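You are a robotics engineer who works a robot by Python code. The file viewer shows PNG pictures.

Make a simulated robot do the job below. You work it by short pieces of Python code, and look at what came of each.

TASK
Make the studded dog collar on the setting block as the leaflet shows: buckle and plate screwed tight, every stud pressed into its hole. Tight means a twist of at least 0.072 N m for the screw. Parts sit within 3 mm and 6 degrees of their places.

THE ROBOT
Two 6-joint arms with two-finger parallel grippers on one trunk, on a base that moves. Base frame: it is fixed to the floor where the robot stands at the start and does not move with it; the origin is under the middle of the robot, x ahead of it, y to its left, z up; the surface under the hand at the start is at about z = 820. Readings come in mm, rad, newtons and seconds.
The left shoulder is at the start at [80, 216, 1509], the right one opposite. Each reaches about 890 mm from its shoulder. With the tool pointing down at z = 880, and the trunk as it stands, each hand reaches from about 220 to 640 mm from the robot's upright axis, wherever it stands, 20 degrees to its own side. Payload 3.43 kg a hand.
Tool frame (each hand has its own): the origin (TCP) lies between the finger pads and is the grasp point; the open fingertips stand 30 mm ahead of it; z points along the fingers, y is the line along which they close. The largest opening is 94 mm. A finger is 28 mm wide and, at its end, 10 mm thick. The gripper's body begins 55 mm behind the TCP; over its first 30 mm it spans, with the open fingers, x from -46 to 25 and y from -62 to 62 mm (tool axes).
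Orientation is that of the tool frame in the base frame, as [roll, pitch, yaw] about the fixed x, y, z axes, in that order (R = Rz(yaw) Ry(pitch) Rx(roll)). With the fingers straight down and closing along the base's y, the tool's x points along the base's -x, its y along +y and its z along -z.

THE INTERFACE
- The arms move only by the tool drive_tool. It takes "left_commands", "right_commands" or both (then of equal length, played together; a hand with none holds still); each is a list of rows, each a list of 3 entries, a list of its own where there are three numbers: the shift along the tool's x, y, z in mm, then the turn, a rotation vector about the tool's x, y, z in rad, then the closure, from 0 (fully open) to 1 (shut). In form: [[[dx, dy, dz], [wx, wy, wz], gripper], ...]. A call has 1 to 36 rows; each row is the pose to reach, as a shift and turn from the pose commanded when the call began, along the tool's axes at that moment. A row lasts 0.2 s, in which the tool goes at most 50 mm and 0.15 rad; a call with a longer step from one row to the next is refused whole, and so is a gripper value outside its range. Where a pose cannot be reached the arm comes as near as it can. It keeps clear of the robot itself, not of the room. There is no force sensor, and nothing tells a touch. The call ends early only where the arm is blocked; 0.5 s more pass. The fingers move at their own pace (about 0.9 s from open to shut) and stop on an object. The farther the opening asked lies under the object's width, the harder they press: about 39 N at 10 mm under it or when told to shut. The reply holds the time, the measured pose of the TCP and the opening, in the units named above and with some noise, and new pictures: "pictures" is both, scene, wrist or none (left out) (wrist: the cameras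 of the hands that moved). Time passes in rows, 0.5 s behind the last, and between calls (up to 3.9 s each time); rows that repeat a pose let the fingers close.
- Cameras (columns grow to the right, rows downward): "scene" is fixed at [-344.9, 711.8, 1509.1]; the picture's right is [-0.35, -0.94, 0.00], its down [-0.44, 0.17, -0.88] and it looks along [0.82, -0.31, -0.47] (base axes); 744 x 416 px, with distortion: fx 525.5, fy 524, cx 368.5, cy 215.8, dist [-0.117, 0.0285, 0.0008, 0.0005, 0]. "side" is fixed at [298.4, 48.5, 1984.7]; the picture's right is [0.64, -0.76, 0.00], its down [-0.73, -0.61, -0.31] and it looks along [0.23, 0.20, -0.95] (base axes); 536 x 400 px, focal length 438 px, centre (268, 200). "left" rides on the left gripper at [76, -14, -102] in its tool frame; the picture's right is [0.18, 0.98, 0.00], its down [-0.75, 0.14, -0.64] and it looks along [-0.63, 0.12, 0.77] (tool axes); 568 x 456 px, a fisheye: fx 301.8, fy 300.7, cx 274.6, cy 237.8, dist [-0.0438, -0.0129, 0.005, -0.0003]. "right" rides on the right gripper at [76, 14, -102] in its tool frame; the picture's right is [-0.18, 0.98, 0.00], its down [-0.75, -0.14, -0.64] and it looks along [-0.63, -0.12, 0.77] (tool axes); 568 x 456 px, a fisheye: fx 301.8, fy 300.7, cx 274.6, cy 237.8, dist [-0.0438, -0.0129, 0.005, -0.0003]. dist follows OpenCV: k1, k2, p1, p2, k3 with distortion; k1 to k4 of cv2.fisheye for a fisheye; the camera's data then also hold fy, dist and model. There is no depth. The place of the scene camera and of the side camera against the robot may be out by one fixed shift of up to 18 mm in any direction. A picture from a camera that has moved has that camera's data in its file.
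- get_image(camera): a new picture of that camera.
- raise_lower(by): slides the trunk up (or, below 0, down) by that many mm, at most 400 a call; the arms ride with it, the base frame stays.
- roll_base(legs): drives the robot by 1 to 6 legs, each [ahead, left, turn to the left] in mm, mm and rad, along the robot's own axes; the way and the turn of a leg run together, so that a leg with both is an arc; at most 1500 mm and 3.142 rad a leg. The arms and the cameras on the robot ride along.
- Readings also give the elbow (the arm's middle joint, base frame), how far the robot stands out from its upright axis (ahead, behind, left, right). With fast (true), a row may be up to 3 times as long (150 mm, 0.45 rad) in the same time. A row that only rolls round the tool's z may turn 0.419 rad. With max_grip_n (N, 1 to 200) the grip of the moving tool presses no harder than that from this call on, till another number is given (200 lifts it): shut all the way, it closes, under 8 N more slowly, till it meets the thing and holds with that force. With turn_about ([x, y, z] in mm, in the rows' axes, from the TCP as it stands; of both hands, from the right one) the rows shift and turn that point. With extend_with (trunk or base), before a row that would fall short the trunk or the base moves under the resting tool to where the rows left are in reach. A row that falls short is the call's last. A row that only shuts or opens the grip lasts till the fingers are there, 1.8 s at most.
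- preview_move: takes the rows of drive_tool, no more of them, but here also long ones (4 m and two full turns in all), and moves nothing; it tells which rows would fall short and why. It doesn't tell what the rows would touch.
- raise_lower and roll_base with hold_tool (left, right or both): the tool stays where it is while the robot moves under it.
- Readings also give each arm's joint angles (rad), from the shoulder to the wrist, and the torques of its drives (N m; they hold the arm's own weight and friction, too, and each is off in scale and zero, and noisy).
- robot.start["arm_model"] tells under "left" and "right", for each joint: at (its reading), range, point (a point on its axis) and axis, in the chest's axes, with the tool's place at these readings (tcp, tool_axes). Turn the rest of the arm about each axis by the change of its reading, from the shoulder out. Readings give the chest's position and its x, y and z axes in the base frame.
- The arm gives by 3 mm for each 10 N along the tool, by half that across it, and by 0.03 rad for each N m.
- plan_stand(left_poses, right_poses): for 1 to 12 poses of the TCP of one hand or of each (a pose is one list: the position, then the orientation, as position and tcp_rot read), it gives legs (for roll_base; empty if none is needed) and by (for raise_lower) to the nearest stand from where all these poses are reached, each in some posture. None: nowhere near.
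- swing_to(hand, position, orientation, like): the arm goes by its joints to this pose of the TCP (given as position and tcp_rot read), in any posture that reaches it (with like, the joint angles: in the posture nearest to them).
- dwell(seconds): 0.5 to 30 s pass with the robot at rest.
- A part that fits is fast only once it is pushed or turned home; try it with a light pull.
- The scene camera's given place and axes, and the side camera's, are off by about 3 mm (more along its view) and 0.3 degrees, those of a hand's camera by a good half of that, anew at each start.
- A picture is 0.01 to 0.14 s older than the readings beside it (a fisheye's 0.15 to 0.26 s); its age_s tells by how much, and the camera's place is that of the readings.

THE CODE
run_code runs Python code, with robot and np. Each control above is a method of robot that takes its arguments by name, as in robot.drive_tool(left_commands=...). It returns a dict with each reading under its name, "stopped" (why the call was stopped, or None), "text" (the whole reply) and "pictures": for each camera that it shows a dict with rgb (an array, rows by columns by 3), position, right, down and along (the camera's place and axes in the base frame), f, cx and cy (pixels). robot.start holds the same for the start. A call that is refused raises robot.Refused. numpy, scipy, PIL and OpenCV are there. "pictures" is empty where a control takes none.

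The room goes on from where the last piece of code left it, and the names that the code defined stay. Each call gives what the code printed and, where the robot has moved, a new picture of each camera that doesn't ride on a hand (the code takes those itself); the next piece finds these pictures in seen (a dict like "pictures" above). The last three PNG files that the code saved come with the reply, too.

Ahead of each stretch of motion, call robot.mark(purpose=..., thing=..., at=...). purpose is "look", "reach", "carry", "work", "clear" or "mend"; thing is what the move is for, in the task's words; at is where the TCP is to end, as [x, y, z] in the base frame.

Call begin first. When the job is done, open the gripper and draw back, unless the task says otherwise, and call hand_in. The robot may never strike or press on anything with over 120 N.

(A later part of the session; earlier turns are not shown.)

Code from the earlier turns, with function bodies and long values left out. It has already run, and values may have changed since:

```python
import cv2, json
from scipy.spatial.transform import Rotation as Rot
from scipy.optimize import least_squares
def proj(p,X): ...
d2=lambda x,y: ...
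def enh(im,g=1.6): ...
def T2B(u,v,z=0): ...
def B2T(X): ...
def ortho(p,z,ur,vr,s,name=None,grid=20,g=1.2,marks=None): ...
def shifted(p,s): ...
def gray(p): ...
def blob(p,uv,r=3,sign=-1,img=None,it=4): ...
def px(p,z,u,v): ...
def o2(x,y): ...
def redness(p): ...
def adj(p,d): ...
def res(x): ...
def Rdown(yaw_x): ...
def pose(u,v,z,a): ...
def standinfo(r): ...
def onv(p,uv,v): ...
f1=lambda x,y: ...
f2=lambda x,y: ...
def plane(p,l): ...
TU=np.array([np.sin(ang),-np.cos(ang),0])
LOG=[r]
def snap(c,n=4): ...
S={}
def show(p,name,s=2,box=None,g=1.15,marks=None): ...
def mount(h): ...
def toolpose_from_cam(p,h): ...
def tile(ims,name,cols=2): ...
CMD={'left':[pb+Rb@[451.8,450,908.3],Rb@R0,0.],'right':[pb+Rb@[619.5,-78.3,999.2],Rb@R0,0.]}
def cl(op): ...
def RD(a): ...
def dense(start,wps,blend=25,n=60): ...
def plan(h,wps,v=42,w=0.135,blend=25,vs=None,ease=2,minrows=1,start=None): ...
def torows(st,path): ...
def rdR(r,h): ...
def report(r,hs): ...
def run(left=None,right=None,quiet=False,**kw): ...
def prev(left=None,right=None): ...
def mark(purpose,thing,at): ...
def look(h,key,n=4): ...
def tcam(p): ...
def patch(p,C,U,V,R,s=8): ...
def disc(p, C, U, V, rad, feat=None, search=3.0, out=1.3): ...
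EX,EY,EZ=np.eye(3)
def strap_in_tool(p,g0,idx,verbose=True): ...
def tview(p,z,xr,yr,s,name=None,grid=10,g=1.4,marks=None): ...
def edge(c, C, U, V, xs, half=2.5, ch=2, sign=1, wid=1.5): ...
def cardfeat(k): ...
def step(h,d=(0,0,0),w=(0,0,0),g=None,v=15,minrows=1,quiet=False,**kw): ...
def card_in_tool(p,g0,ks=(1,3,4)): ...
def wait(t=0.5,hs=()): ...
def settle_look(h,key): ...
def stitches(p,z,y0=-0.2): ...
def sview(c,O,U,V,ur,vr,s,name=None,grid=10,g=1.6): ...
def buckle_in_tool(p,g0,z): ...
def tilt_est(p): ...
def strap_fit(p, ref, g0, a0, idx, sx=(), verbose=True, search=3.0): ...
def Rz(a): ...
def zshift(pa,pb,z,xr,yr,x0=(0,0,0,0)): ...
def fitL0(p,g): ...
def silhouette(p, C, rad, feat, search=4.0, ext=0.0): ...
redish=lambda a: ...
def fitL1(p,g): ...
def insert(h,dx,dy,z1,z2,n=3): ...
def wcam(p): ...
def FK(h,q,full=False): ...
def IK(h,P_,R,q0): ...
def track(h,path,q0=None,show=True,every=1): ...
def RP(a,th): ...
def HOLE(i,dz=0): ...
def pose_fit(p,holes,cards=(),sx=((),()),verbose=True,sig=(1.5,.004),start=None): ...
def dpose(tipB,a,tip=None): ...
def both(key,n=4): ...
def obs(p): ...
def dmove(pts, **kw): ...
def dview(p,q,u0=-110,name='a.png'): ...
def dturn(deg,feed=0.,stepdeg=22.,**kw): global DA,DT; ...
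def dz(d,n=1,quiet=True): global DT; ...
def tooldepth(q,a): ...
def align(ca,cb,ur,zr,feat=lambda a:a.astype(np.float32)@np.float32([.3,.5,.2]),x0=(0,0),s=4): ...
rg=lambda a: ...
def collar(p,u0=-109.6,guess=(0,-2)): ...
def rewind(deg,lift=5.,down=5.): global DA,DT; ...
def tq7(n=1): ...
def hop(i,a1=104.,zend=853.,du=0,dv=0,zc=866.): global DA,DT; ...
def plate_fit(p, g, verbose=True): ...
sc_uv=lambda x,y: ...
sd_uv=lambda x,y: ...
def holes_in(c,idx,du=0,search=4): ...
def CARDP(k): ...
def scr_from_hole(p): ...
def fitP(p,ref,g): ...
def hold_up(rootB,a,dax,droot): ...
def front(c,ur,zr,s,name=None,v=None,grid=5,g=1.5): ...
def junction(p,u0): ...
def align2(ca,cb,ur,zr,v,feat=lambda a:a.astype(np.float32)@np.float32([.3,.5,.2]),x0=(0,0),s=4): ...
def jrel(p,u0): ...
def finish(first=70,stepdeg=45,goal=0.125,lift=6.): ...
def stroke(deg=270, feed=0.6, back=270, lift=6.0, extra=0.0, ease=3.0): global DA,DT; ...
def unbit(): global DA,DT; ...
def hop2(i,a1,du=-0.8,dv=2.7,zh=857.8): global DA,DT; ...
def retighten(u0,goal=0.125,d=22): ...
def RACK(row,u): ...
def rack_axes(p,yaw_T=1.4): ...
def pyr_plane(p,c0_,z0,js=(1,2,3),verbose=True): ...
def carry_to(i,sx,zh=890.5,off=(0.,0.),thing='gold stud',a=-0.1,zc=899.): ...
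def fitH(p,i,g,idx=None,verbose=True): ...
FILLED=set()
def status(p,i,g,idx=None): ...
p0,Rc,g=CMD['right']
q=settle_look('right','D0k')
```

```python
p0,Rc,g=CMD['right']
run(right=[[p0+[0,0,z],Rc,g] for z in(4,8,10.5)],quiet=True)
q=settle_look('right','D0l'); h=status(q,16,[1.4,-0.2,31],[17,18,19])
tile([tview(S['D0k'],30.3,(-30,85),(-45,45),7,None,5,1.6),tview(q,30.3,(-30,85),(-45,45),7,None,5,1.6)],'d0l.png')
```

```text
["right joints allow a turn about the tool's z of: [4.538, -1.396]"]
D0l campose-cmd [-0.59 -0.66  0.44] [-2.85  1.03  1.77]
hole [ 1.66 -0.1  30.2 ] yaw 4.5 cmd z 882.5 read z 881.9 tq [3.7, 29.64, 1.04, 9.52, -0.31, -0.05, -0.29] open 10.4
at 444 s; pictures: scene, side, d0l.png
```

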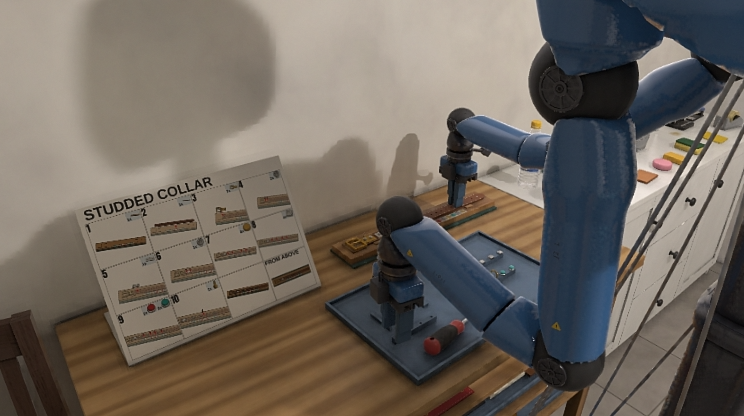

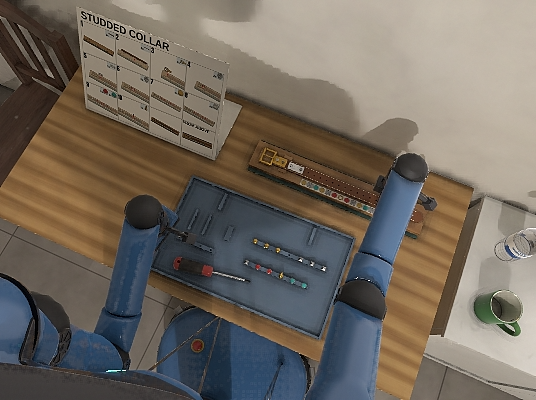

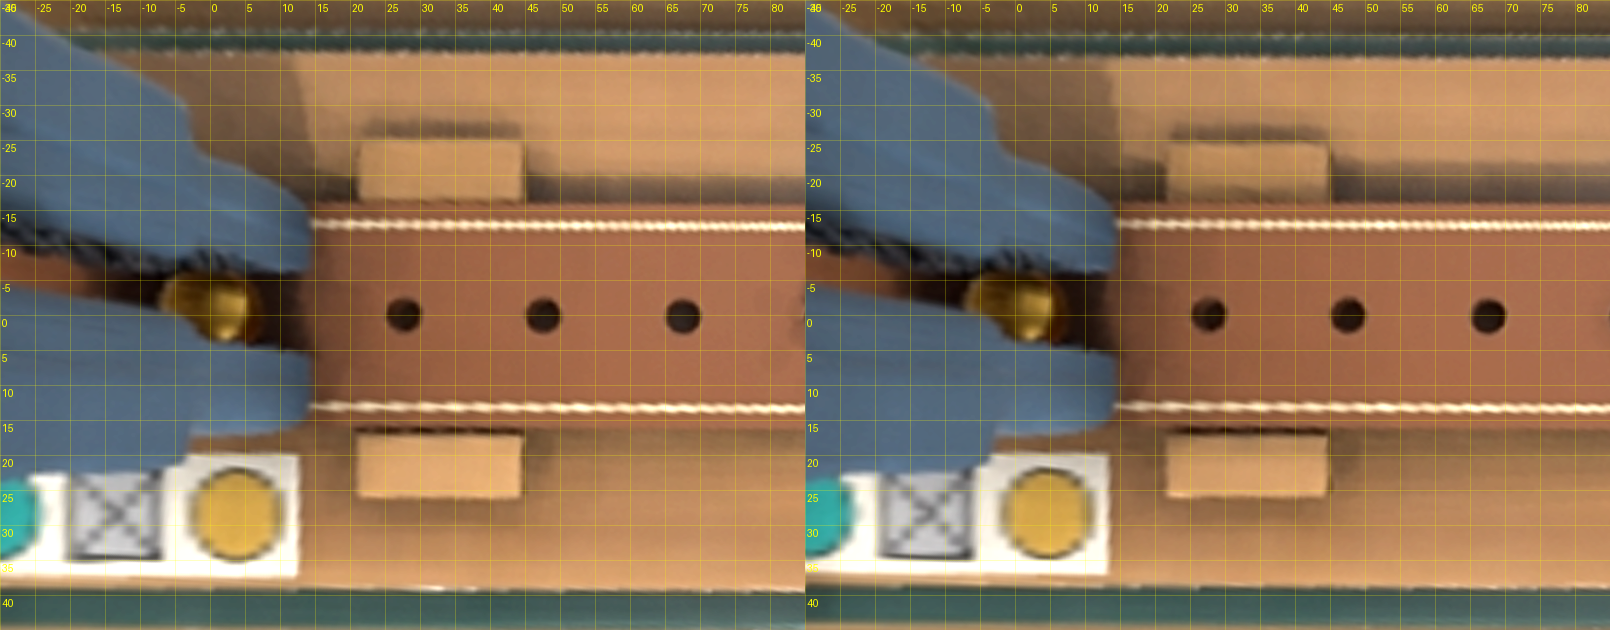

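```python
def SLOT(row,j): return T2B(16.6+32*(j-3)*np.cos(.0245)+(1.5 if row else 0),528.4+32*(j-3)*.0245-(61 if row else 0),839)
def release_and_go(row,j,thing,zrest=880.2,wo=18,zp=872.8,a=1.4,sx=1.0,wp=21):
    p0,Rc,g=CMD['right']; P1=np.r_[p0[:2],zrest]
    mark('clear',thing[0],P1+[0,0,20])
    run(right=[[P1,Rc,g],[P1,Rc,cl(wo)]],quiet=True)
    pa=look('right','rel')
    s=SLOT(row,j)-sx*TU
    mark('reach',thing[1],s+[0,0,31])
    pl=plan('right',[(P1+[0,0,21],None,cl(wo)),(s+[0,0,59],RD(a),cl(wp)),(np.r_[s[:2],zp],RD(a),cl(wp))],blend=[7,9],vs=[13,42,12])
    rr=prev(right=pl); assert 'every row' in rr['text']
    run(right=pl); return pa
pa=release_and_go(0,2,('gold stud','gold stud')); S['D0rel']=pa; FILLED.add(16)
q=settle_look('right','D1a')
h=status(pa,16,[1.4,-0.2,31],[17,18,19])
tile([tview(pa,26.85,(-30,30),(-14,14),14,None,5,2.0),tview(q,33.5,(-50,105),(-25,75),10,None,10,1.8)],'d1a.png',1)
```

```text
["right joints allow a turn about the tool's z of: [4.538, -1.396]"]
rel campose-cmd [ 0.13 -0.08 -0.13] [-3.2  -1.16  2.76]
preview 13 rows: every row is in reach
right t 448.5 cmd [-16.39 527.62 872.8 ] err [-1.48  0.6   1.1 ] mrad [ 1.62 -0.96 -0.11] open 21.3 q [-0.529, 0.122, 0.0, 1.756, -0.002, -1.876, -1.068] tq [2.93, 16.67, 1.07, 8.97, -0.1, -0.07, -0.15] chest 1372.8 
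["right joints allow a turn about the tool's z of: [4.014, -1.92]"]
D1a campose-cmd [-1.08 -0.09  1.27] [ 0.22 -1.75  0.21]
hole [ 1.58 -0.04 30.05] yaw 4.3 cmd z 872.8 read z 873.8 tq [3.62, 16.97, 0.57, 9.53, -0.09, -0.11, -0.24] open 21.3
at 449 s; pictures: scene, side, d1a.png
```

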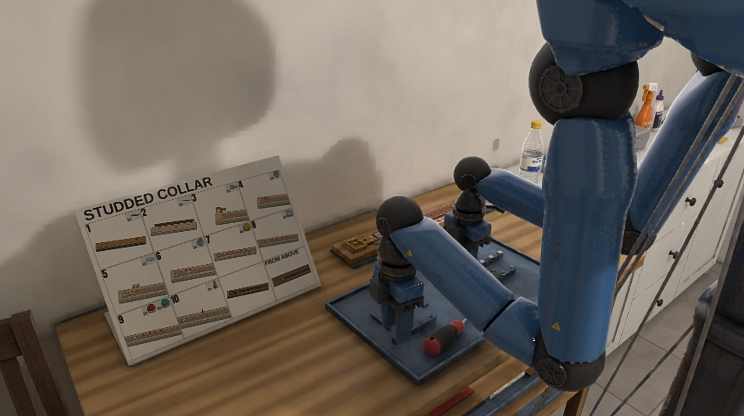

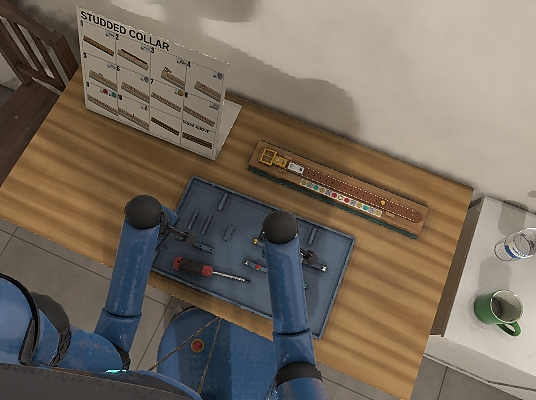

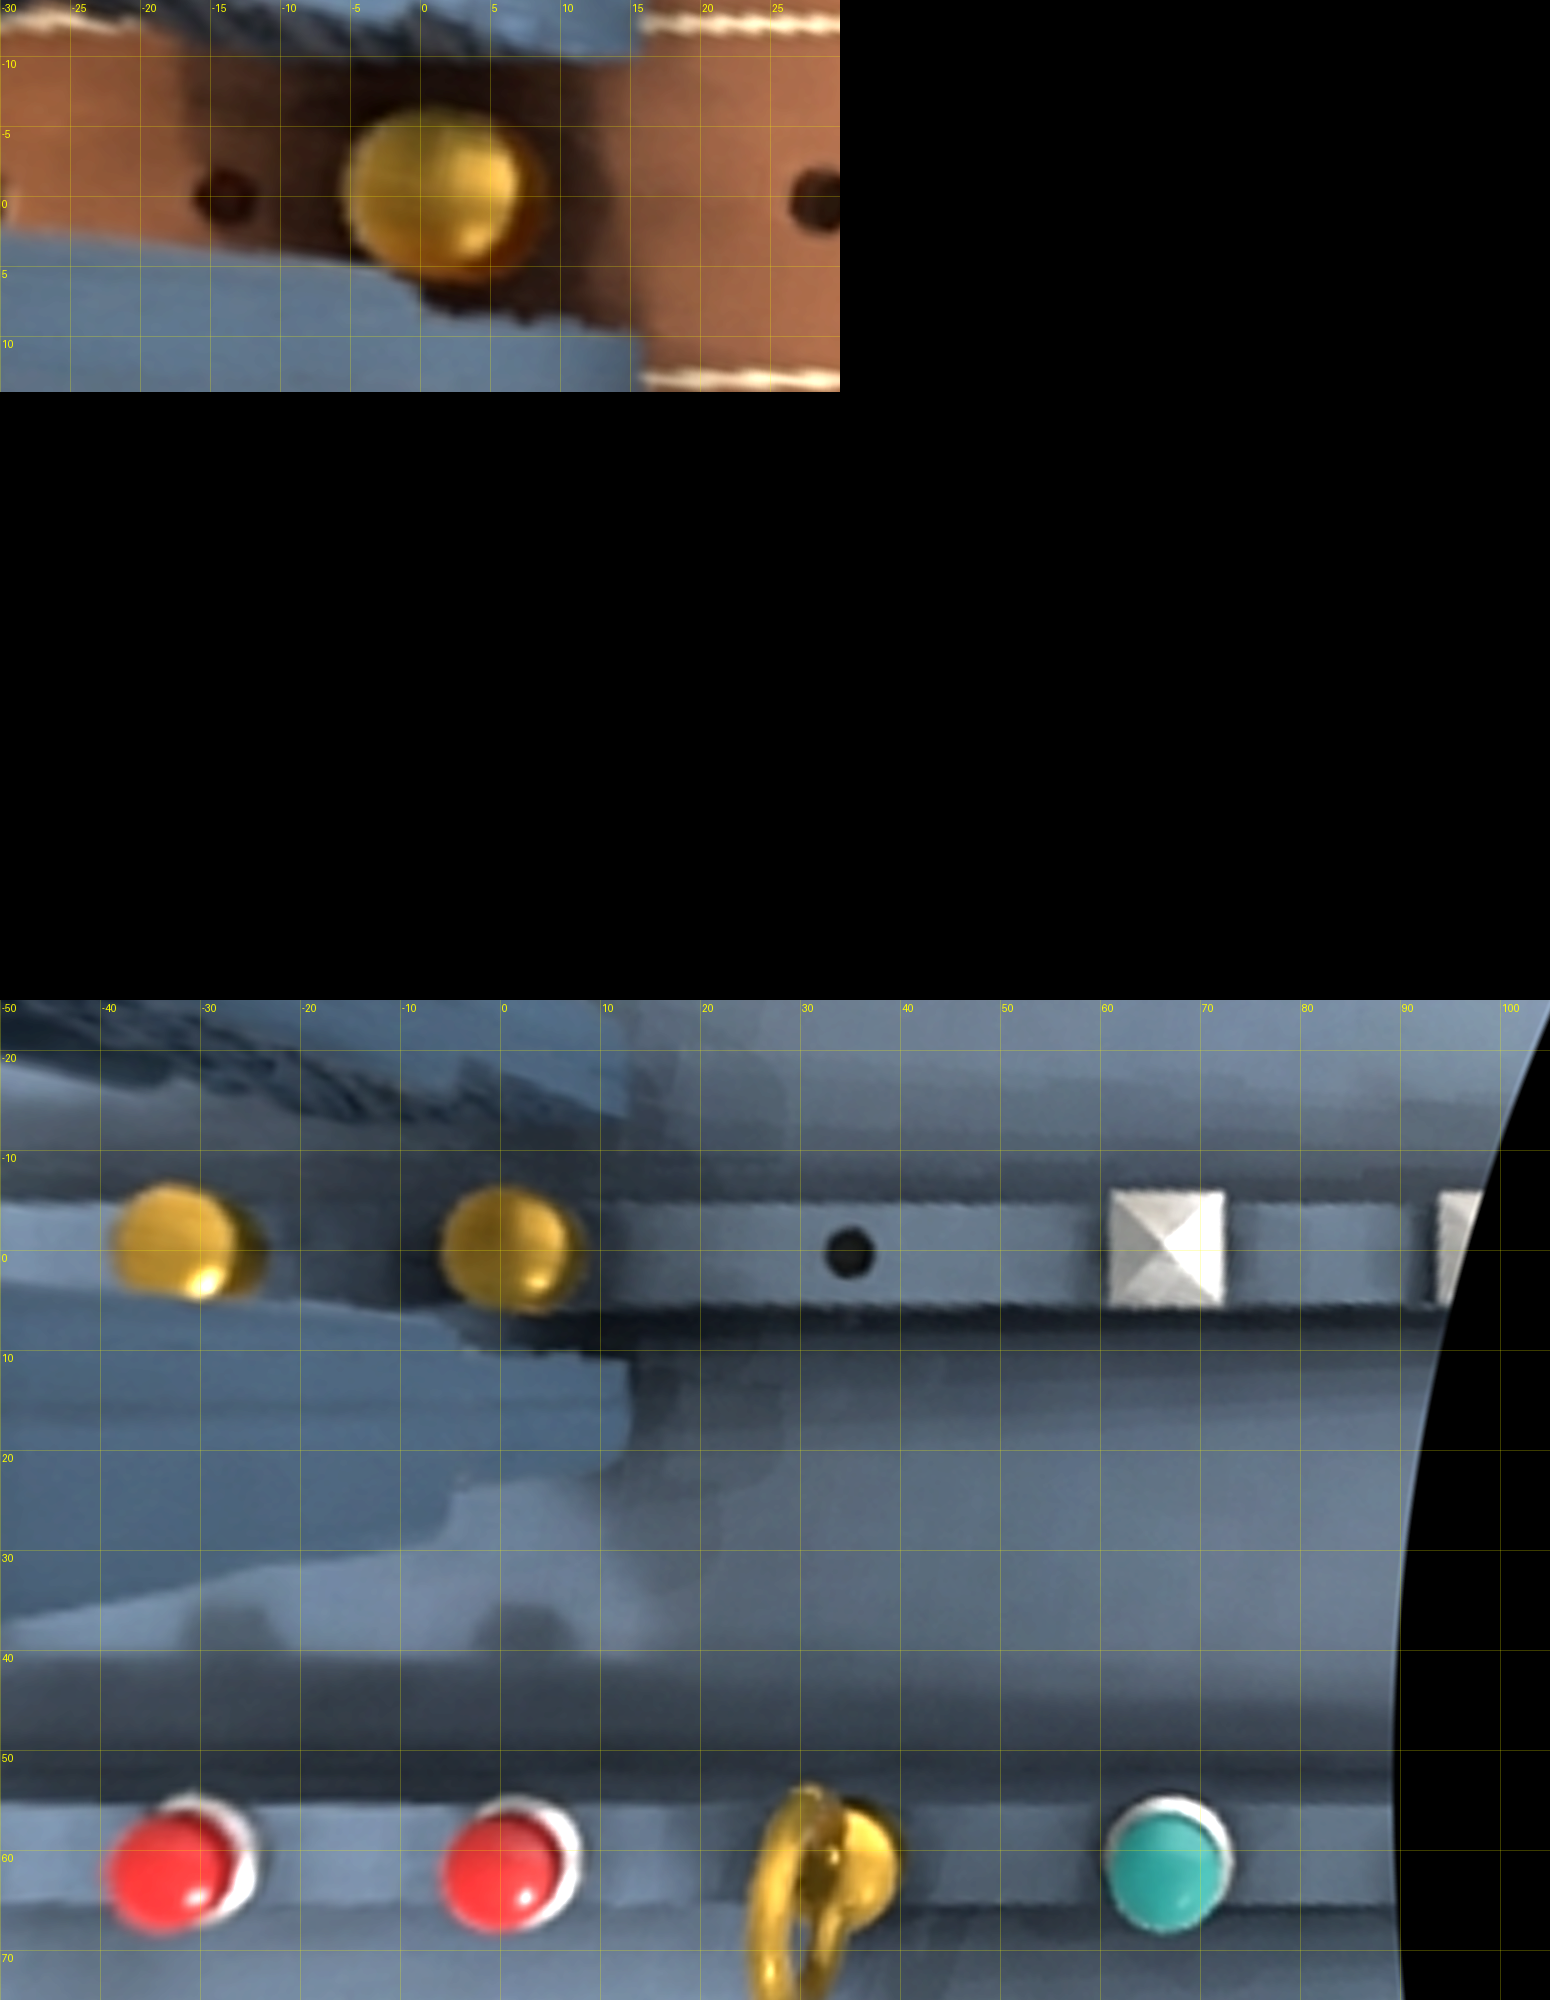

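```python
RKS={(0,0):'gold',(0,1):'gold',(0,2):'gold',(0,3):None,(0,4):'pyr',(0,5):'pyr',(0,6):'pyr',(1,0):'pyr',(1,1):'red',(1,2):'red',(1,3):'ring',(1,4):'teal',(1,5):'teal'}
def hidden(X,w,r=0.):
    cam=np.array([76,14,-102.])
    boxes=[((-14,w/2,0),(14,w/2+10,30.5)),((-14,-w/2-10,0),(14,-w/2,30.5)),((-14,w/2,-55),(14,w/2+16,0)),((-14,-w/2-16,-55),(14,-w/2,0)),((-46,-62,-85),(25,62,-55))]
    for o in([0,0,0],[r,0,0],[-r,0,0],[0,r,0],[0,-r,0]):
        d=X+o-cam
        if np.arccos(d@[-0.63,-0.12,0.77]/np.linalg.norm(d)/1.002)>np.radians(56): return True
        for lo,hi in boxes:
            t0=(np.array(lo)-cam)/d; t1=(np.array(hi)-cam)/d; a=np.minimum(t0,t1).max(); b=np.maximum(t0,t1).min()
            if a<b and a<0.985: return True
    return False
def blob(c,C,U,V,feat,rad=5.5,search=3.):
    im,uu,vv,ok=patch(c,C,U,V,rad+search+1.5,6)
    if not ok: return None
    f=cv2.GaussianBlur(feat(im),(0,0),1.5); d=np.hypot(uu,vv); hi=np.percentile(f[d<rad],50); lo=np.median(f[d>rad+search])
    from scipy import ndimage as ni
    m=ni.binary_fill_holes(f>(hi+lo)/2); lab,n=ni.label(m)
    if n==0: return None
    m=lab==np.argmax([np.sum((lab==i+1)&(d<rad)) for i in range(n)])+1
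    if not 0.7<m.sum()/36/(np.pi*rad**2)<1.3: return None
    return C+uu[m].mean()*U+vv[m].mean()*V
GF={'red':lambda a:a[...,0]-a[...,1],'teal':lambda a:a[...,1]-a[...,0]-0.6*(a[...,2]-a[...,1])}
def square(c,C,U,V,half=2.5,full=False):
    e=[edge(c,C+5.5*s*A,B,s*A,[-2.5,0,2.5],half=half,ch=0,sign=-1,wid=1.0) for A,B,s in((U,V,1),(U,V,-1),(V,U,1),(V,U,-1))]
    m=[x[:,1].mean()+5.5 for x in e]
    if not(10.3<m[0]+m[1]<11.8 and 10.3<m[2]+m[3]<11.8): return None
    return C+(m[0]-m[1])/2*U+(m[2]-m[3])/2*V
HG={'pyr':4.0,'red':4.9,'teal':4.9,None:0.}; DY=60.
def rack_fit(p,row,j,g,rk=None,verbose=True,w=None,skip=()):
    rk=RKS if rk is None else rk; w=w or p['read']['right_opening']; c=tcam(p); U0,V0,n0=rack_axes(p); x=np.r_[g,0,0,0.]
    def fr(x):
        n=n0+[x[4],x[5],0]; n/=np.linalg.norm(n); U=U0+x[3]*V0; U-=n*(U@n); U/=np.linalg.norm(U); return U,np.cross(n,U),n
    def P(x,k):
        U,V,n=fr(x); return x[:3]+32*(k[1]-j)*U+DY*(k[0]-row)*V-HG[rk[k]]*n
    for it in range(2):
        U,V,n=fr(x); ob=[]
        for k,t in rk.items():
            if t in('gold','ring') or k in skip: continue
            C=P(x,k)
            if hidden(C,w,3 if t is None else 6.5): continue
            if t is None: D=disc(c,C,U,V,2.5,lambda a:-a[...,2],search=3.5 if it==0 else 1.)
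            elif t=='pyr': D=square(c,C,U,V,3.2 if it==0 else 2.)
            else: D=blob(c,C,U,V,GF[t])
            if D is not None: ob.append((k,proj(c,D),.12 if t in(None,'pyr') else .25))
        f=lambda x:np.r_[np.ravel([(proj(c,P(x,k))-uv)/s for k,uv,s in ob]),x[3]/.006,x[4]/.003,x[5]/.003,(x[2]-g[2])/1.5]
        s=least_squares(f,x,loss='soft_l1',x_scale=[1,1,1,.003,.003,.003]); x=s.x
    U,V,n=fr(x)
    if verbose: print('rackfit',x[:3].round(2),'yaw %.1f'%(1000*np.arctan2(U[1],U[0])),'tilt',(x[4:]*1000).round(1),[(k,(proj(c,P(x,k))-uv).round(1).tolist()) for k,uv,_ in ob])
    return x[:3],np.arctan2(U[1],U[0])
o,yw=rack_fit(q,0,2,[2.5,0,33.5])
rk0=dict(RKS); rk0[(0,3)]='gold'
rack_fit(S['D0e'],0,3,[1.4,0,30.8],rk0); rack_fit(S['D0c'],0,3,[1.4,0,30.],rk0);
```

```text
rackfit [ 2.88  0.44 33.52] yaw -1.7 tilt [1.2 1.1] [((0, 3), [0.2, 0.1]), ((0, 4), [-0.0, -0.1]), ((0, 5), [-0.0, -0.0]), ((1, 1), [-0.0, 0.2]), ((1, 2), [-0.2, -0.1]), ((1, 4), [-0.3, 0.1])]
rackfit [ 1.54  0.24 30.72] yaw -414.0 tilt [2. 1.] [((0, 4), [-0.1, 0.3]), ((0, 5), [0.1, -0.0]), ((0, 6), [0.0, -0.1]), ((1, 1), [0.2, 0.0]), ((1, 2), [-0.1, -0.2]), ((1, 4), [-0.1, -0.1])]
rackfit [ 1.19  1.17 29.97] yaw -414.3 tilt [3.3 0.6] [((0, 4), [-0.2, 0.3]), ((0, 5), [0.1, 0.0]), ((0, 6), [0.0, -0.1]), ((1, 1), [0.2, -0.0]), ((1, 2), [-0.1, -0.2]), ((1, 4), [-0.0, -0.2])]
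at 449 s; pictures: none, as the robot has not moved
```

```python
def grip_stud(row,j,o,yw=0.,xt=1.5,zt=31.2,key='g',turn=False):
    p0,Rc,g=CMD['right']; P1=p0+Rc@[o[0]-xt,o[1]-0.15,o[2]-zt]; R1=Rc@Rot.from_rotvec([0,0,yw if turn else 0]).as_matrix()
    run(right=[[P1,R1,cl(17)],[P1,R1,1.0]],quiet=True)
    q=look('right',key); s,yw=rack_fit(q,row,j,[xt,0.15,zt],skip=[(row,j)]); w=LOG[-1]['right_opening']; print('opening',w)
    assert 9<w<13 and 30.0<s[2]<32.6
    RKS[(row,j)]=None
    return s,yw
s,_=grip_stud(0,2,o,key='D1b')
carry_to(13,s[0],zh=888.3,off=(0.4,0.0))
q=settle_look('right','D1c'); h=status(q,13,[s[0],-0.1,38],[14,15,17])
tile([tview(q,h[2],(-30,85),(-20,20),12,None,5,1.8),tview(q,s[2]-4,(-16,16),(-10,10),24,None,2,2.2)],'d1c.png',1)
```

```text
["right joints allow a turn about the tool's z of: [4.014, -1.92]"]
D1b campose-cmd [-2.21  0.22  2.27] [ 5.75 -1.58  1.49]
rackfit [ 1.47  0.66 31.51] yaw -1.7 tilt [ 0.7 -0.1] [((0, 3), [1.1, -0.0]), ((0, 4), [-0.5, 0.1]), ((0, 5), [0.1, -0.2]), ((1, 1), [0.0, 0.2]), ((1, 2), [-0.1, -0.1]), ((1, 4), [-0.4, 0.1])]
opening 10.7
preview 12 rows: every row is in reach
right t 452.8 cmd [138.73 756.4  888.3 ] err [-1.35 -1.64  1.  ] mrad [ 0.58 -7.    1.07] open 10.7 q [-0.08, 0.66, 0.0, 0.979, -0.007, -1.639, -1.492] tq [3.32, 28.13, 1.1, 10.17, -0.09, -0.26, -0.26] chest 1372.8 
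["right joints allow a turn about the tool's z of: [4.363, -1.396]"]
D1c campose-cmd [-2.3  -2.42  0.22] [ 0.44 -6.45  3.36]
hole [ 2.53 -2.19 38.93] yaw 4.4 cmd z 888.3 read z 889.4 tq [3.35, 27.96, 1.06, 9.87, -0.14, -0.11, -0.24] open 10.7
at 453 s; pictures: scene, side, d1c.png
```

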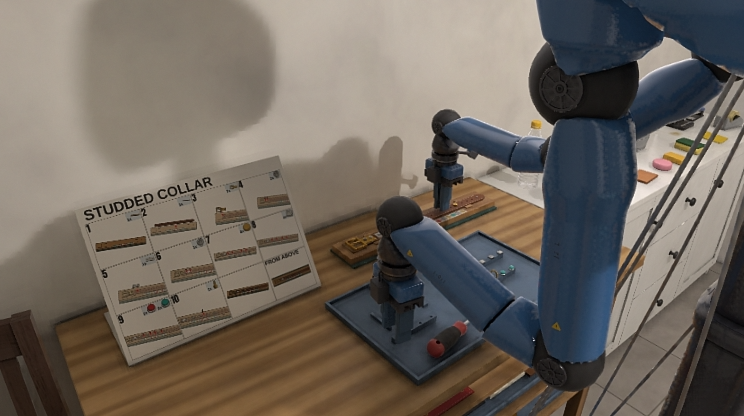

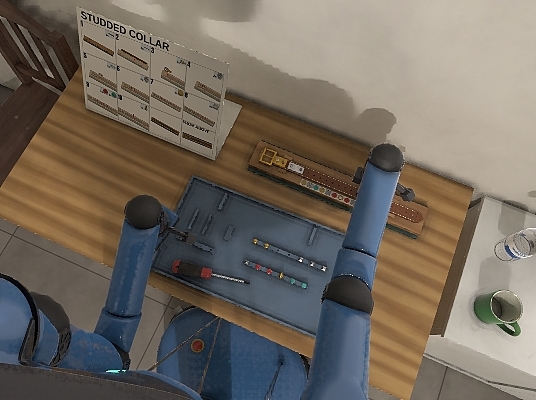

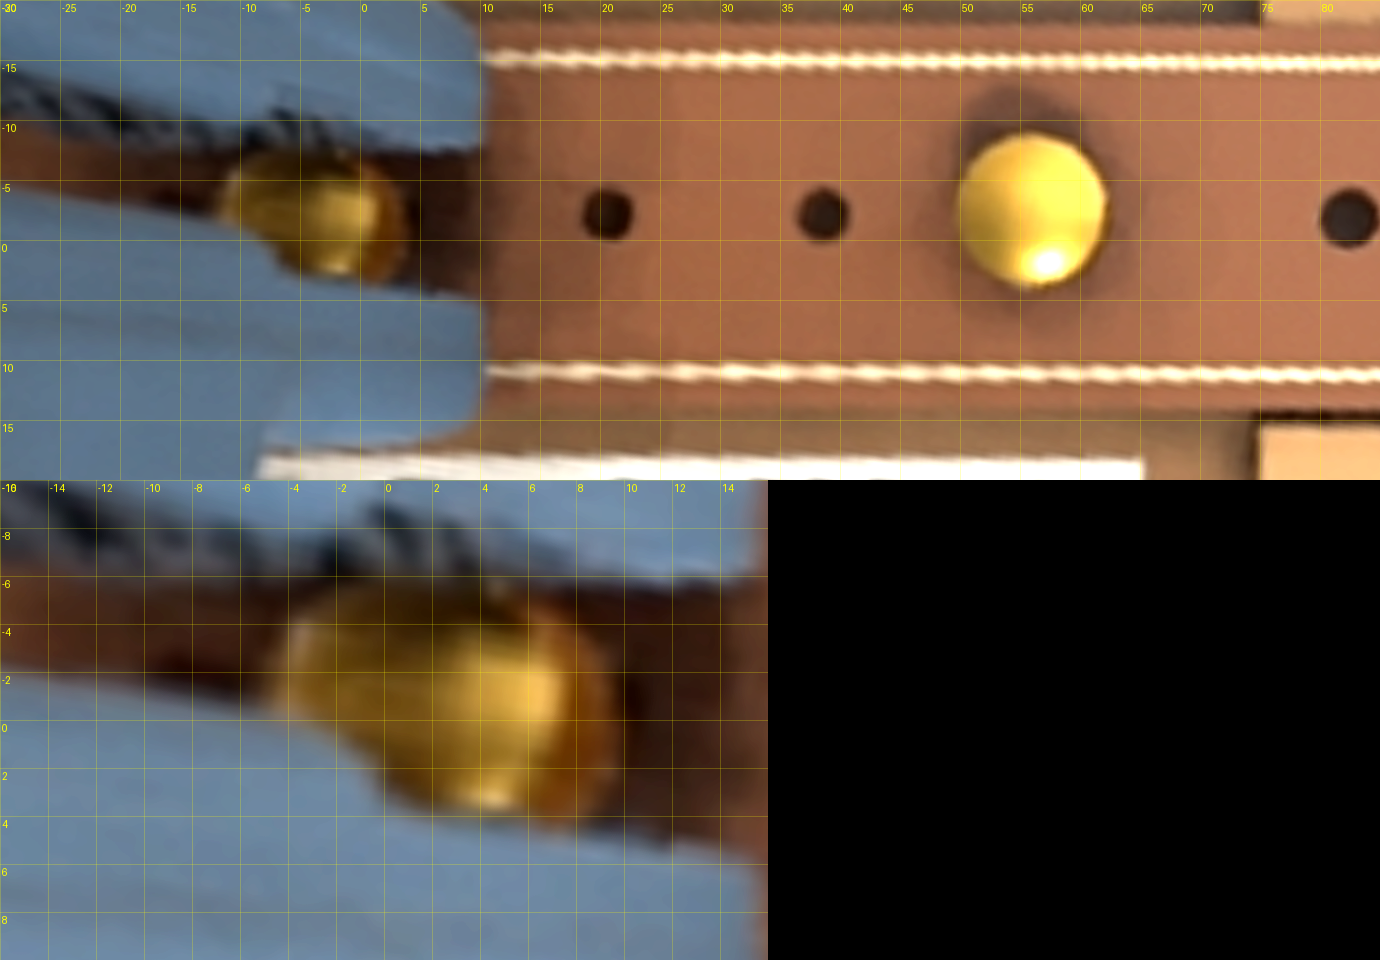

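```python
def gold_x(p,zb,x0=1.5):
    c=tcam(p); C=np.array([x0,0,zb-4])
    a=edge(c,C+[-6.5,-1.7,0],EY,EX,[0.],half=2.,ch=0,sign=1,wid=.8)[0,1]-6.5; b=edge(c,C+[8.,0,0],EY,EX,[0.],half=1.3,ch=0,sign=-1,wid=1.2)[0,1]+8
    return x0+a,x0+b
print(gold_x(S['D0f'],30.72),gold_x(q,s[2]))
ref=np.mean(gold_x(S['D0f'],30.72))-1.6
sx=np.mean(gold_x(q,s[2]))-ref; print('stud x',sx)
def centre(i,h,sxy,zb,idx,tol=0.45,gap=5.6,key='c'):
    # bring the hole under the post, the post's end just over the strap
    for it in range(3):
        d=np.r_[h[:2]-sxy,0]; d[2]=max(0,h[2]-(zb+gap))
        if np.linalg.norm(d[:2])<tol: break
        k=0.8 if it else 0.9
        p0,Rc,g=CMD['right']; run(right=[[p0+Rc@[k*d[0],k*d[1],d[2]*.5],Rc,g],[p0+Rc@[k*d[0],k*d[1],d[2]],Rc,g]],quiet=True)
        q=settle_look('right',key); h=status(q,i,[sxy[0],sxy[1],h[2]-d[2]],idx)
    return h
def press(i,h,sxy,zb,idx,thing,give=7.5,key='p'):
    p0,Rc,g=CMD['right']; d=0.7*(h[:2]-sxy); dz_=h[2]-zb
    mark('work',thing,p0-[0,0,dz_])
    run(right=[[p0+Rc@[d[0],d[1],z],Rc,g] for z in(1.,dz_*.4,dz_*.7,dz_+0.8)],quiet=True)
    q=look('right',key+'a',2); h1=status(q,i,[sxy[0],sxy[1],zb+.5],idx)
    assert h1[2]<zb+2.2,'not in the hole'
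    run(right=[[p0+Rc@[d[0],d[1],dz_+z],Rc,g] for z in(give*.55,give)],quiet=True)
    q=look('right',key+'b'); h2=status(q,i,[sxy[0],sxy[1],zb],idx)
    return h2,p0[2]-dz_
def pull(i,h2,zc,idx,up=2.3,key='u'):
    p0,Rc,g=CMD['right']
    run(right=[[np.r_[p0[:2],z],Rc,g] for z in((p0[2]+zc)/2,zc+.5,zc+up)],quiet=True)
    q=look('right',key); h3=status(q,i,h2,idx); return h3
sxy=np.array([sx,-0.1]); zb=s[2]-0.3
h=centre(13,h,sxy,zb,[14,15,17],key='D1d')
h2,zc=press(13,h,sxy,zb,[14,15,17],'gold stud',key='D1e')
h3=pull(13,h2,zc,[14,15,17],key='D1f')
tile([tview(S[k],zb,(-30,85),(-45,45),7,None,5,1.6) for k in('D1eb','D1f')],'d1f.png')
```

```text
(np.float64(-4.85794870386303), np.float64(9.495466331140463)) (np.float64(-4.716543575247342), np.float64(9.611175688273534))
stud x 1.7285572428743792
["right joints allow a turn about the tool's z of: [4.363, -1.396]"]
D1d campose-cmd [-0.71 -2.12  1.13] [ 0.07 -6.39  2.16]
hole [ 1.06  0.18 36.4 ] yaw 4.3 cmd z 886.2 read z 886.6 tq [3.4, 28.59, 0.82, 10.03, -0.11, -0.13, -0.3] open 10.7
["right joints allow a turn about the tool's z of: [4.363, -1.396]"]
D1d campose-cmd [-1.54 -3.74  0.77] [-0.15 -4.57  1.83]
hole [ 1.66 -0.42 36.02] yaw 4.2 cmd z 886.2 read z 886.7 tq [3.34, 28.78, 0.56, 9.64, -0.14, -0.13, -0.23] open 10.7
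["right joints allow a turn about the tool's z of: [4.363, -1.396]"]
D1ea campose-cmd [ 0.44 -1.3   1.97] [ 1.73 -4.96  1.64]
hole [ 1.28  0.37 32.17] yaw 4.6 cmd z 880.6 read z 881.6 tq [3.4, 28.34, 1.03, 9.15, -0.09, 0.05, -0.22] open 10.7
["right joints allow a turn about the tool's z of: [4.363, -1.396]"]
D1eb campose-cmd [-0.12 -0.59  8.98] [-1.42 -1.55  1.29]
hole [ 1.6  -0.07 31.29] yaw 4.8 cmd z 873.9 read z 881.3 tq [3.56, 22.4, 0.79, 6.84, -0.32, 1.05, -0.27] open 10.7
["right joints allow a turn about the tool's z of: [4.363, -1.396]"]
D1f campose-cmd [-1.32 -0.5   0.77] [-8.58 -1.72  2.2 ]
hole [ 1.59 -0.1  31.27] yaw 4.9 cmd z 883.7 read z 882.6 tq [3.36, 32.51, 1.67, 11.15, -0.42, 0.51, -0.21] open 10.6
at 458 s; pictures: scene, side, d1f.png
```

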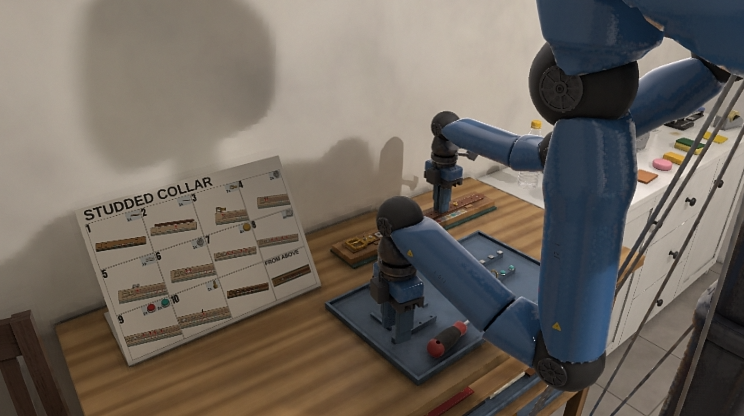

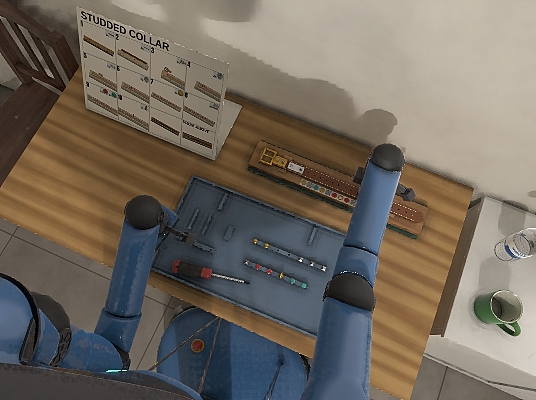

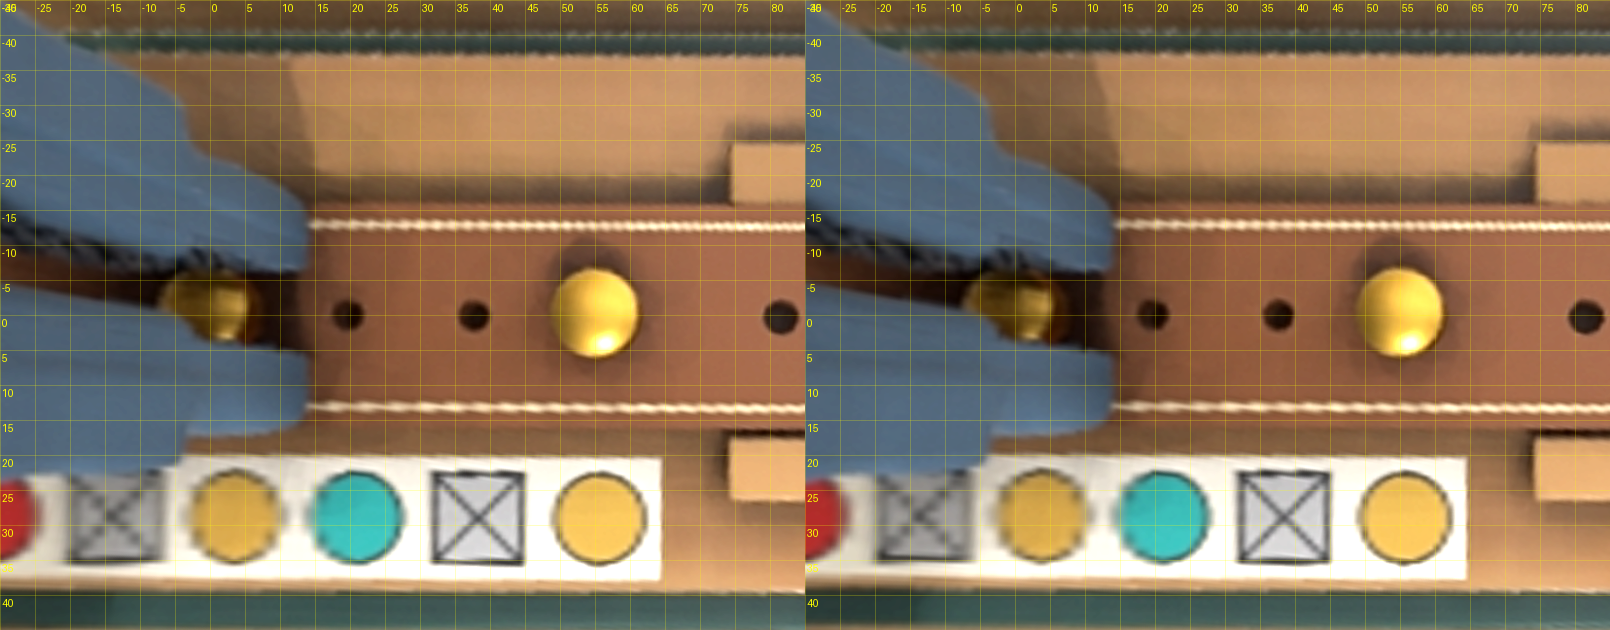

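```python
FILLED.add(13)
def grip_stud(row,j,o,yw=0.,xt=1.5,zt=31.2,key='g',turn=False):
    p0,Rc,g=CMD['right']; P1=p0+Rc@[o[0]-xt,o[1]-0.15,o[2]-zt]; R1=Rc@Rot.from_rotvec([0,0,yw if turn else 0]).as_matrix()
    run(right=[[P1,R1,cl(17)],[P1,R1,1.0]],quiet=True)
    q=settle_look('right',key); s,yw=rack_fit(q,row,j,[xt,0.15,zt],skip=[(row,j)]); w=LOG[-1]['right_opening']; print('opening',w)
    assert 9<w<13 and 30.0<s[2]<32.8
    RKS[(row,j)]=None
    return s,yw
pa=release_and_go(0,1,('gold stud','gold stud'),zrest=zc-0.6,sx=0.0); S['D1rel']=pa
q=settle_look('right','D2a'); o,yw=rack_fit(q,0,1,[2.,0,33.5])
s,_=grip_stud(0,1,o,key='D2b')
carry_to(7,s[0],zh=887.5,off=(0.6,1.0))
idx=[8,9,10,11]
q=settle_look('right','D2c'); h=status(q,7,[s[0],-0.1,37.5],idx)
sx=np.mean(gold_x(q,s[2]))-ref; print('stud x',sx)
tile([tview(pa,27.3,(-30,30),(-12,12),14,None,5,2.0),tview(q,h[2],(-30,85),(-20,20),12,None,5,1.8)],'d2c.png',1)
```

```text
["right joints allow a turn about the tool's z of: [4.363, -1.396]"]
rel campose-cmd [-1.28 -0.77  1.83] [-2.29 -0.75  1.29]
preview 13 rows: every row is in reach
right t 462.6 cmd [-47.38 526.83 872.8 ] err [-1.2   0.26  2.3 ] mrad [-1.64  1.96 -1.11] open 21.6 q [-0.59, 0.168, 0.0, 1.698, 0.005, -1.868, -1.004] tq [3.12, 17.35, 1.14, 10.38, -0.08, -0.16, -0.27] chest 1374.3 
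["right joints allow a turn about the tool's z of: [4.014, -1.92]"]
D2a campose-cmd [-0.37 -0.77  2.52] [-5.22  3.7  -1.02]
rackfit [ 1.63  0.25 33.69] yaw -1.6 tilt [-0.5  0.1] [((0, 2), [0.2, 0.1]), ((0, 3), [0.1, -0.2]), ((0, 4), [-0.2, -0.0]), ((1, 1), [-1.0, 0.5]), ((1, 2), [-0.9, -0.1])]
["right joints allow a turn about the tool's z of: [4.014, -1.92]"]
D2b campose-cmd [-1.01 -1.1   2.1 ] [-4.04  2.04 -0.73]
rackfit [ 0.88 -0.21 31.37] yaw -1.3 tilt [-0.7 -0.3] [((0, 2), [0.3, 0.1]), ((0, 3), [0.1, -0.2]), ((0, 4), [-0.3, -0.0]), ((1, 1), [-0.7, 0.4]), ((1, 2), [-0.7, 0.0])]
opening 10.6
preview 11 rows: every row is in reach
right t 467.2 cmd [ 31.52 757.4  887.5 ] err [ 0.35  0.61 -1.1 ] mrad [-3.59  2.    2.08] open 10.6 q [-0.257, 0.75, 0.0, 0.806, 0.002, -1.56, -1.316] tq [3.67, 30.39, 0.97, 9.19, -0.04, -0.05, -0.23] chest 1374.3 
["right joints allow a turn about the tool's z of: [4.189, -1.571]"]
D2c campose-cmd [ 0.07  0.07 -0.65] [-5.16  0.28 -0.16]
hole [ 0.48 -0.16 36.81] yaw 5.0 cmd z 887.5 read z 886.5 tq [3.36, 30.7, 0.37, 9.97, -0.1, -0.16, -0.29] open 10.6
stud x 1.0797829698212262
at 468 s; pictures: scene, side, d2c.png
```

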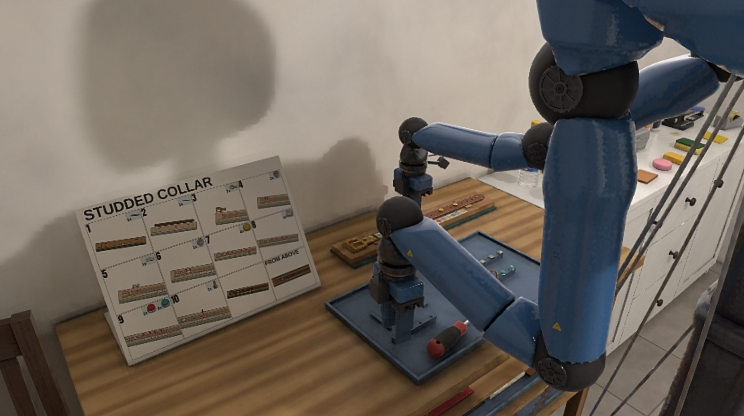

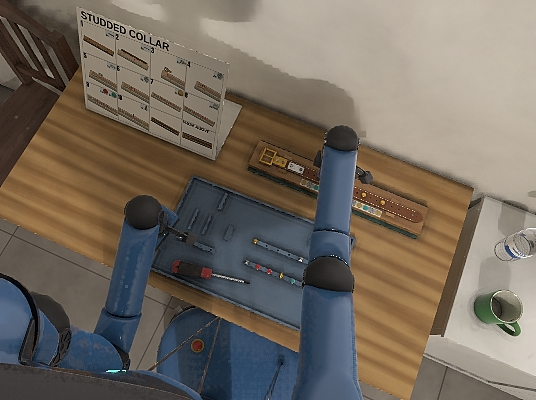

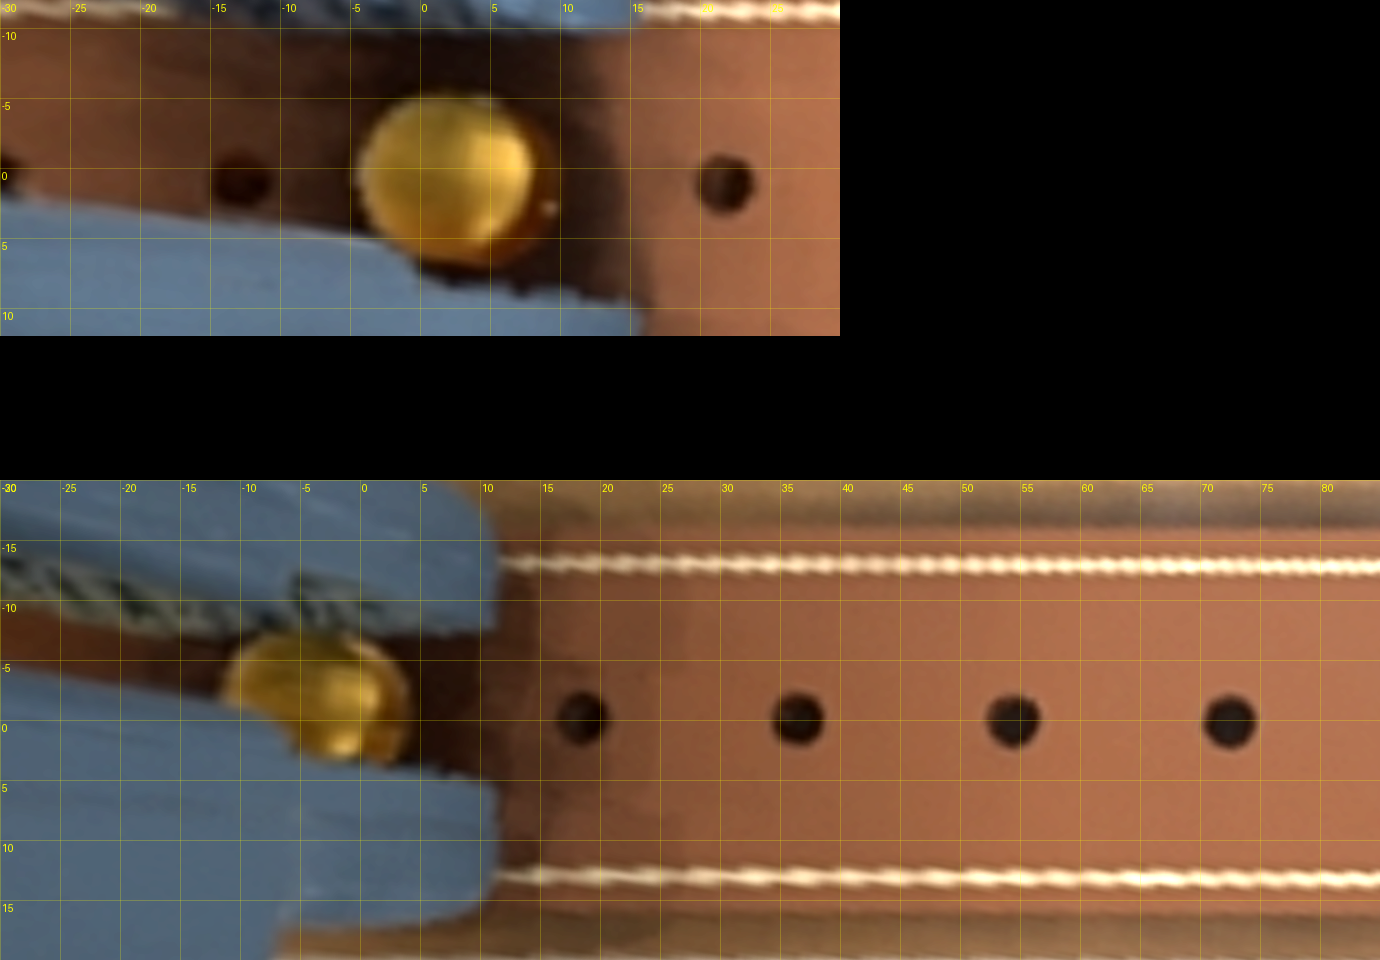

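```python
sxy=np.array([(sx+s[0])/2,-0.1]); zb=s[2]-0.25
h=centre(7,h,sxy,zb,idx,tol=0.65,key='D2d')
h2,zc=press(7,h,sxy,zb,idx,'gold stud',key='D2e')
h3=pull(7,h2,zc,idx,up=1.6,key='D2f')
tile([tview(S[k],zb,(-30,85),(-45,45),7,None,5,1.6) for k in('D2eb','D2f')],'d2f.png')
```

```text
["right joints allow a turn about the tool's z of: [4.189, -1.571]"]
D2ea campose-cmd [-0.79  0.04  1.88] [-6.05  2.32  0.97]
hole [ 1.11 -0.4  31.3 ] yaw 4.9 cmd z 881.0 read z 880.8 tq [2.07, 28.89, 0.73, 8.78, 0.19, 0.14, -0.13] open 10.7
["right joints allow a turn about the tool's z of: [4.189, -1.571]"]
D2eb campose-cmd [-0.88 -0.11  7.53] [ 5.29 -1.79 -0.36]
hole [ 0.86 -0.16 31.3 ] yaw 3.7 cmd z 874.3 read z 880.9 tq [0.55, 19.32, 0.71, 4.34, 0.85, 0.47, -0.23] open 10.7
["right joints allow a turn about the tool's z of: [4.189, -1.571]"]
D2f campose-cmd [-0.82 -1.77 -1.41] [-1.47 -2.3  -1.27]
hole [ 0.87 -0.14 31.35] yaw 4.8 cmd z 883.4 read z 881.3 tq [2.25, 29.64, 1.26, 9.88, 0.43, -0.37, -0.27] open 10.6
at 471 s; pictures: scene, side, d2f.png
```

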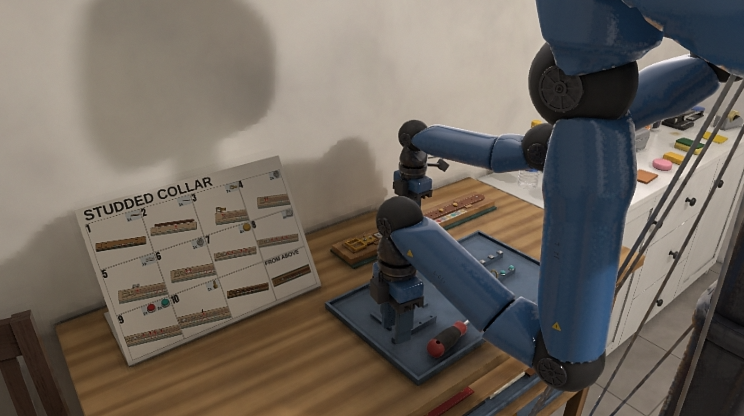

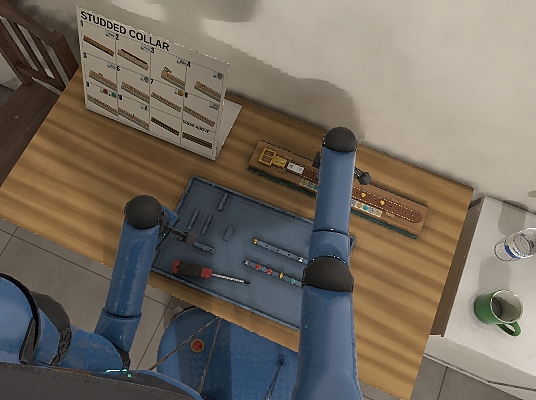

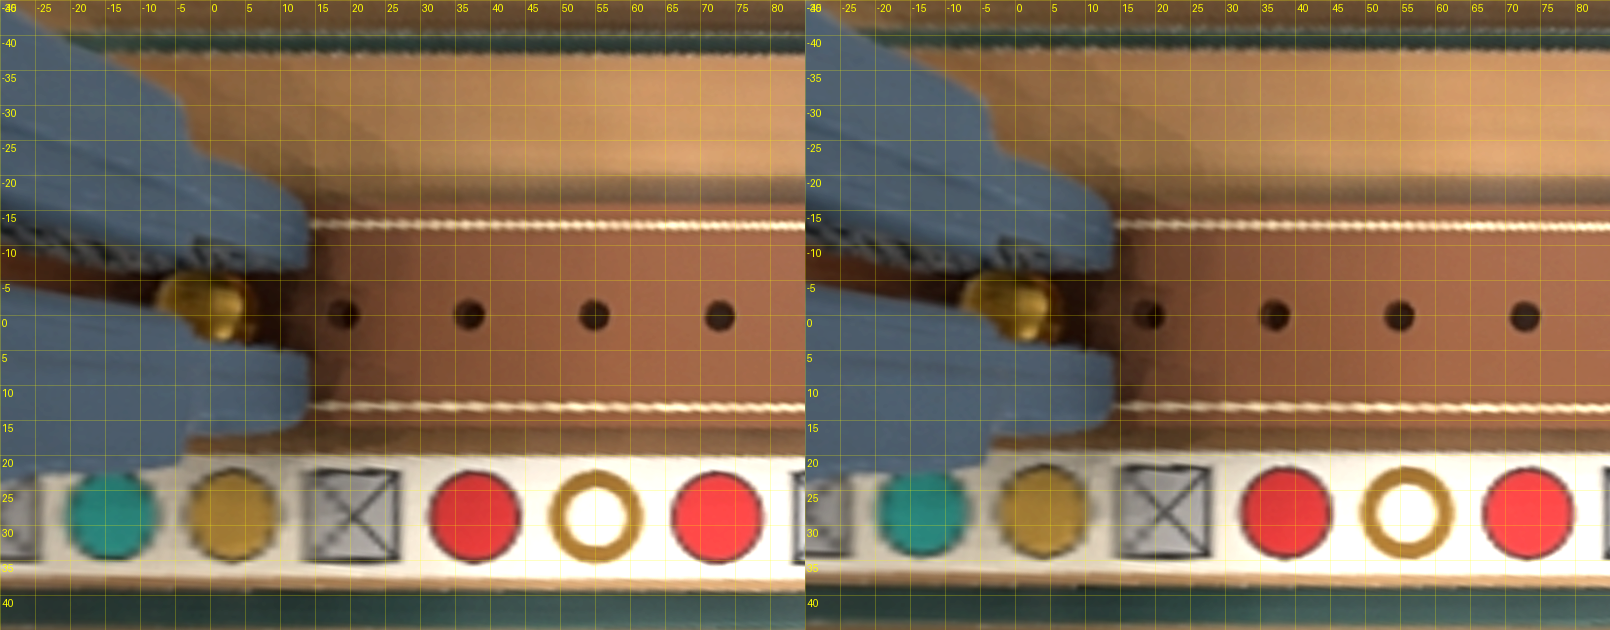

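```python
p0,Rc,g=CMD['right']; run(right=[[p0+[0,0,1.5],Rc,g]],quiet=True)
q=look('right','D2g'); h3=status(q,7,h2,idx)
tile([tview(S[k],zb,(-30,85),(-45,45),7,None,5,1.6) for k in('D2eb','D2g')],'d2g.png')
```

```text
["right joints allow a turn about the tool's z of: [4.189, -1.571]"]
D2g campose-cmd [-0.16 -1.69  1.45] [-1.36 -0.17  1.07]
hole [ 0.86 -0.12 30.98] yaw 2.4 cmd z 884.9 read z 885.6 tq [3.31, 30.69, 1.15, 9.8, -0.04, -0.15, -0.29] open 10.7
at 472 s; pictures: scene, side, d2g.png
```

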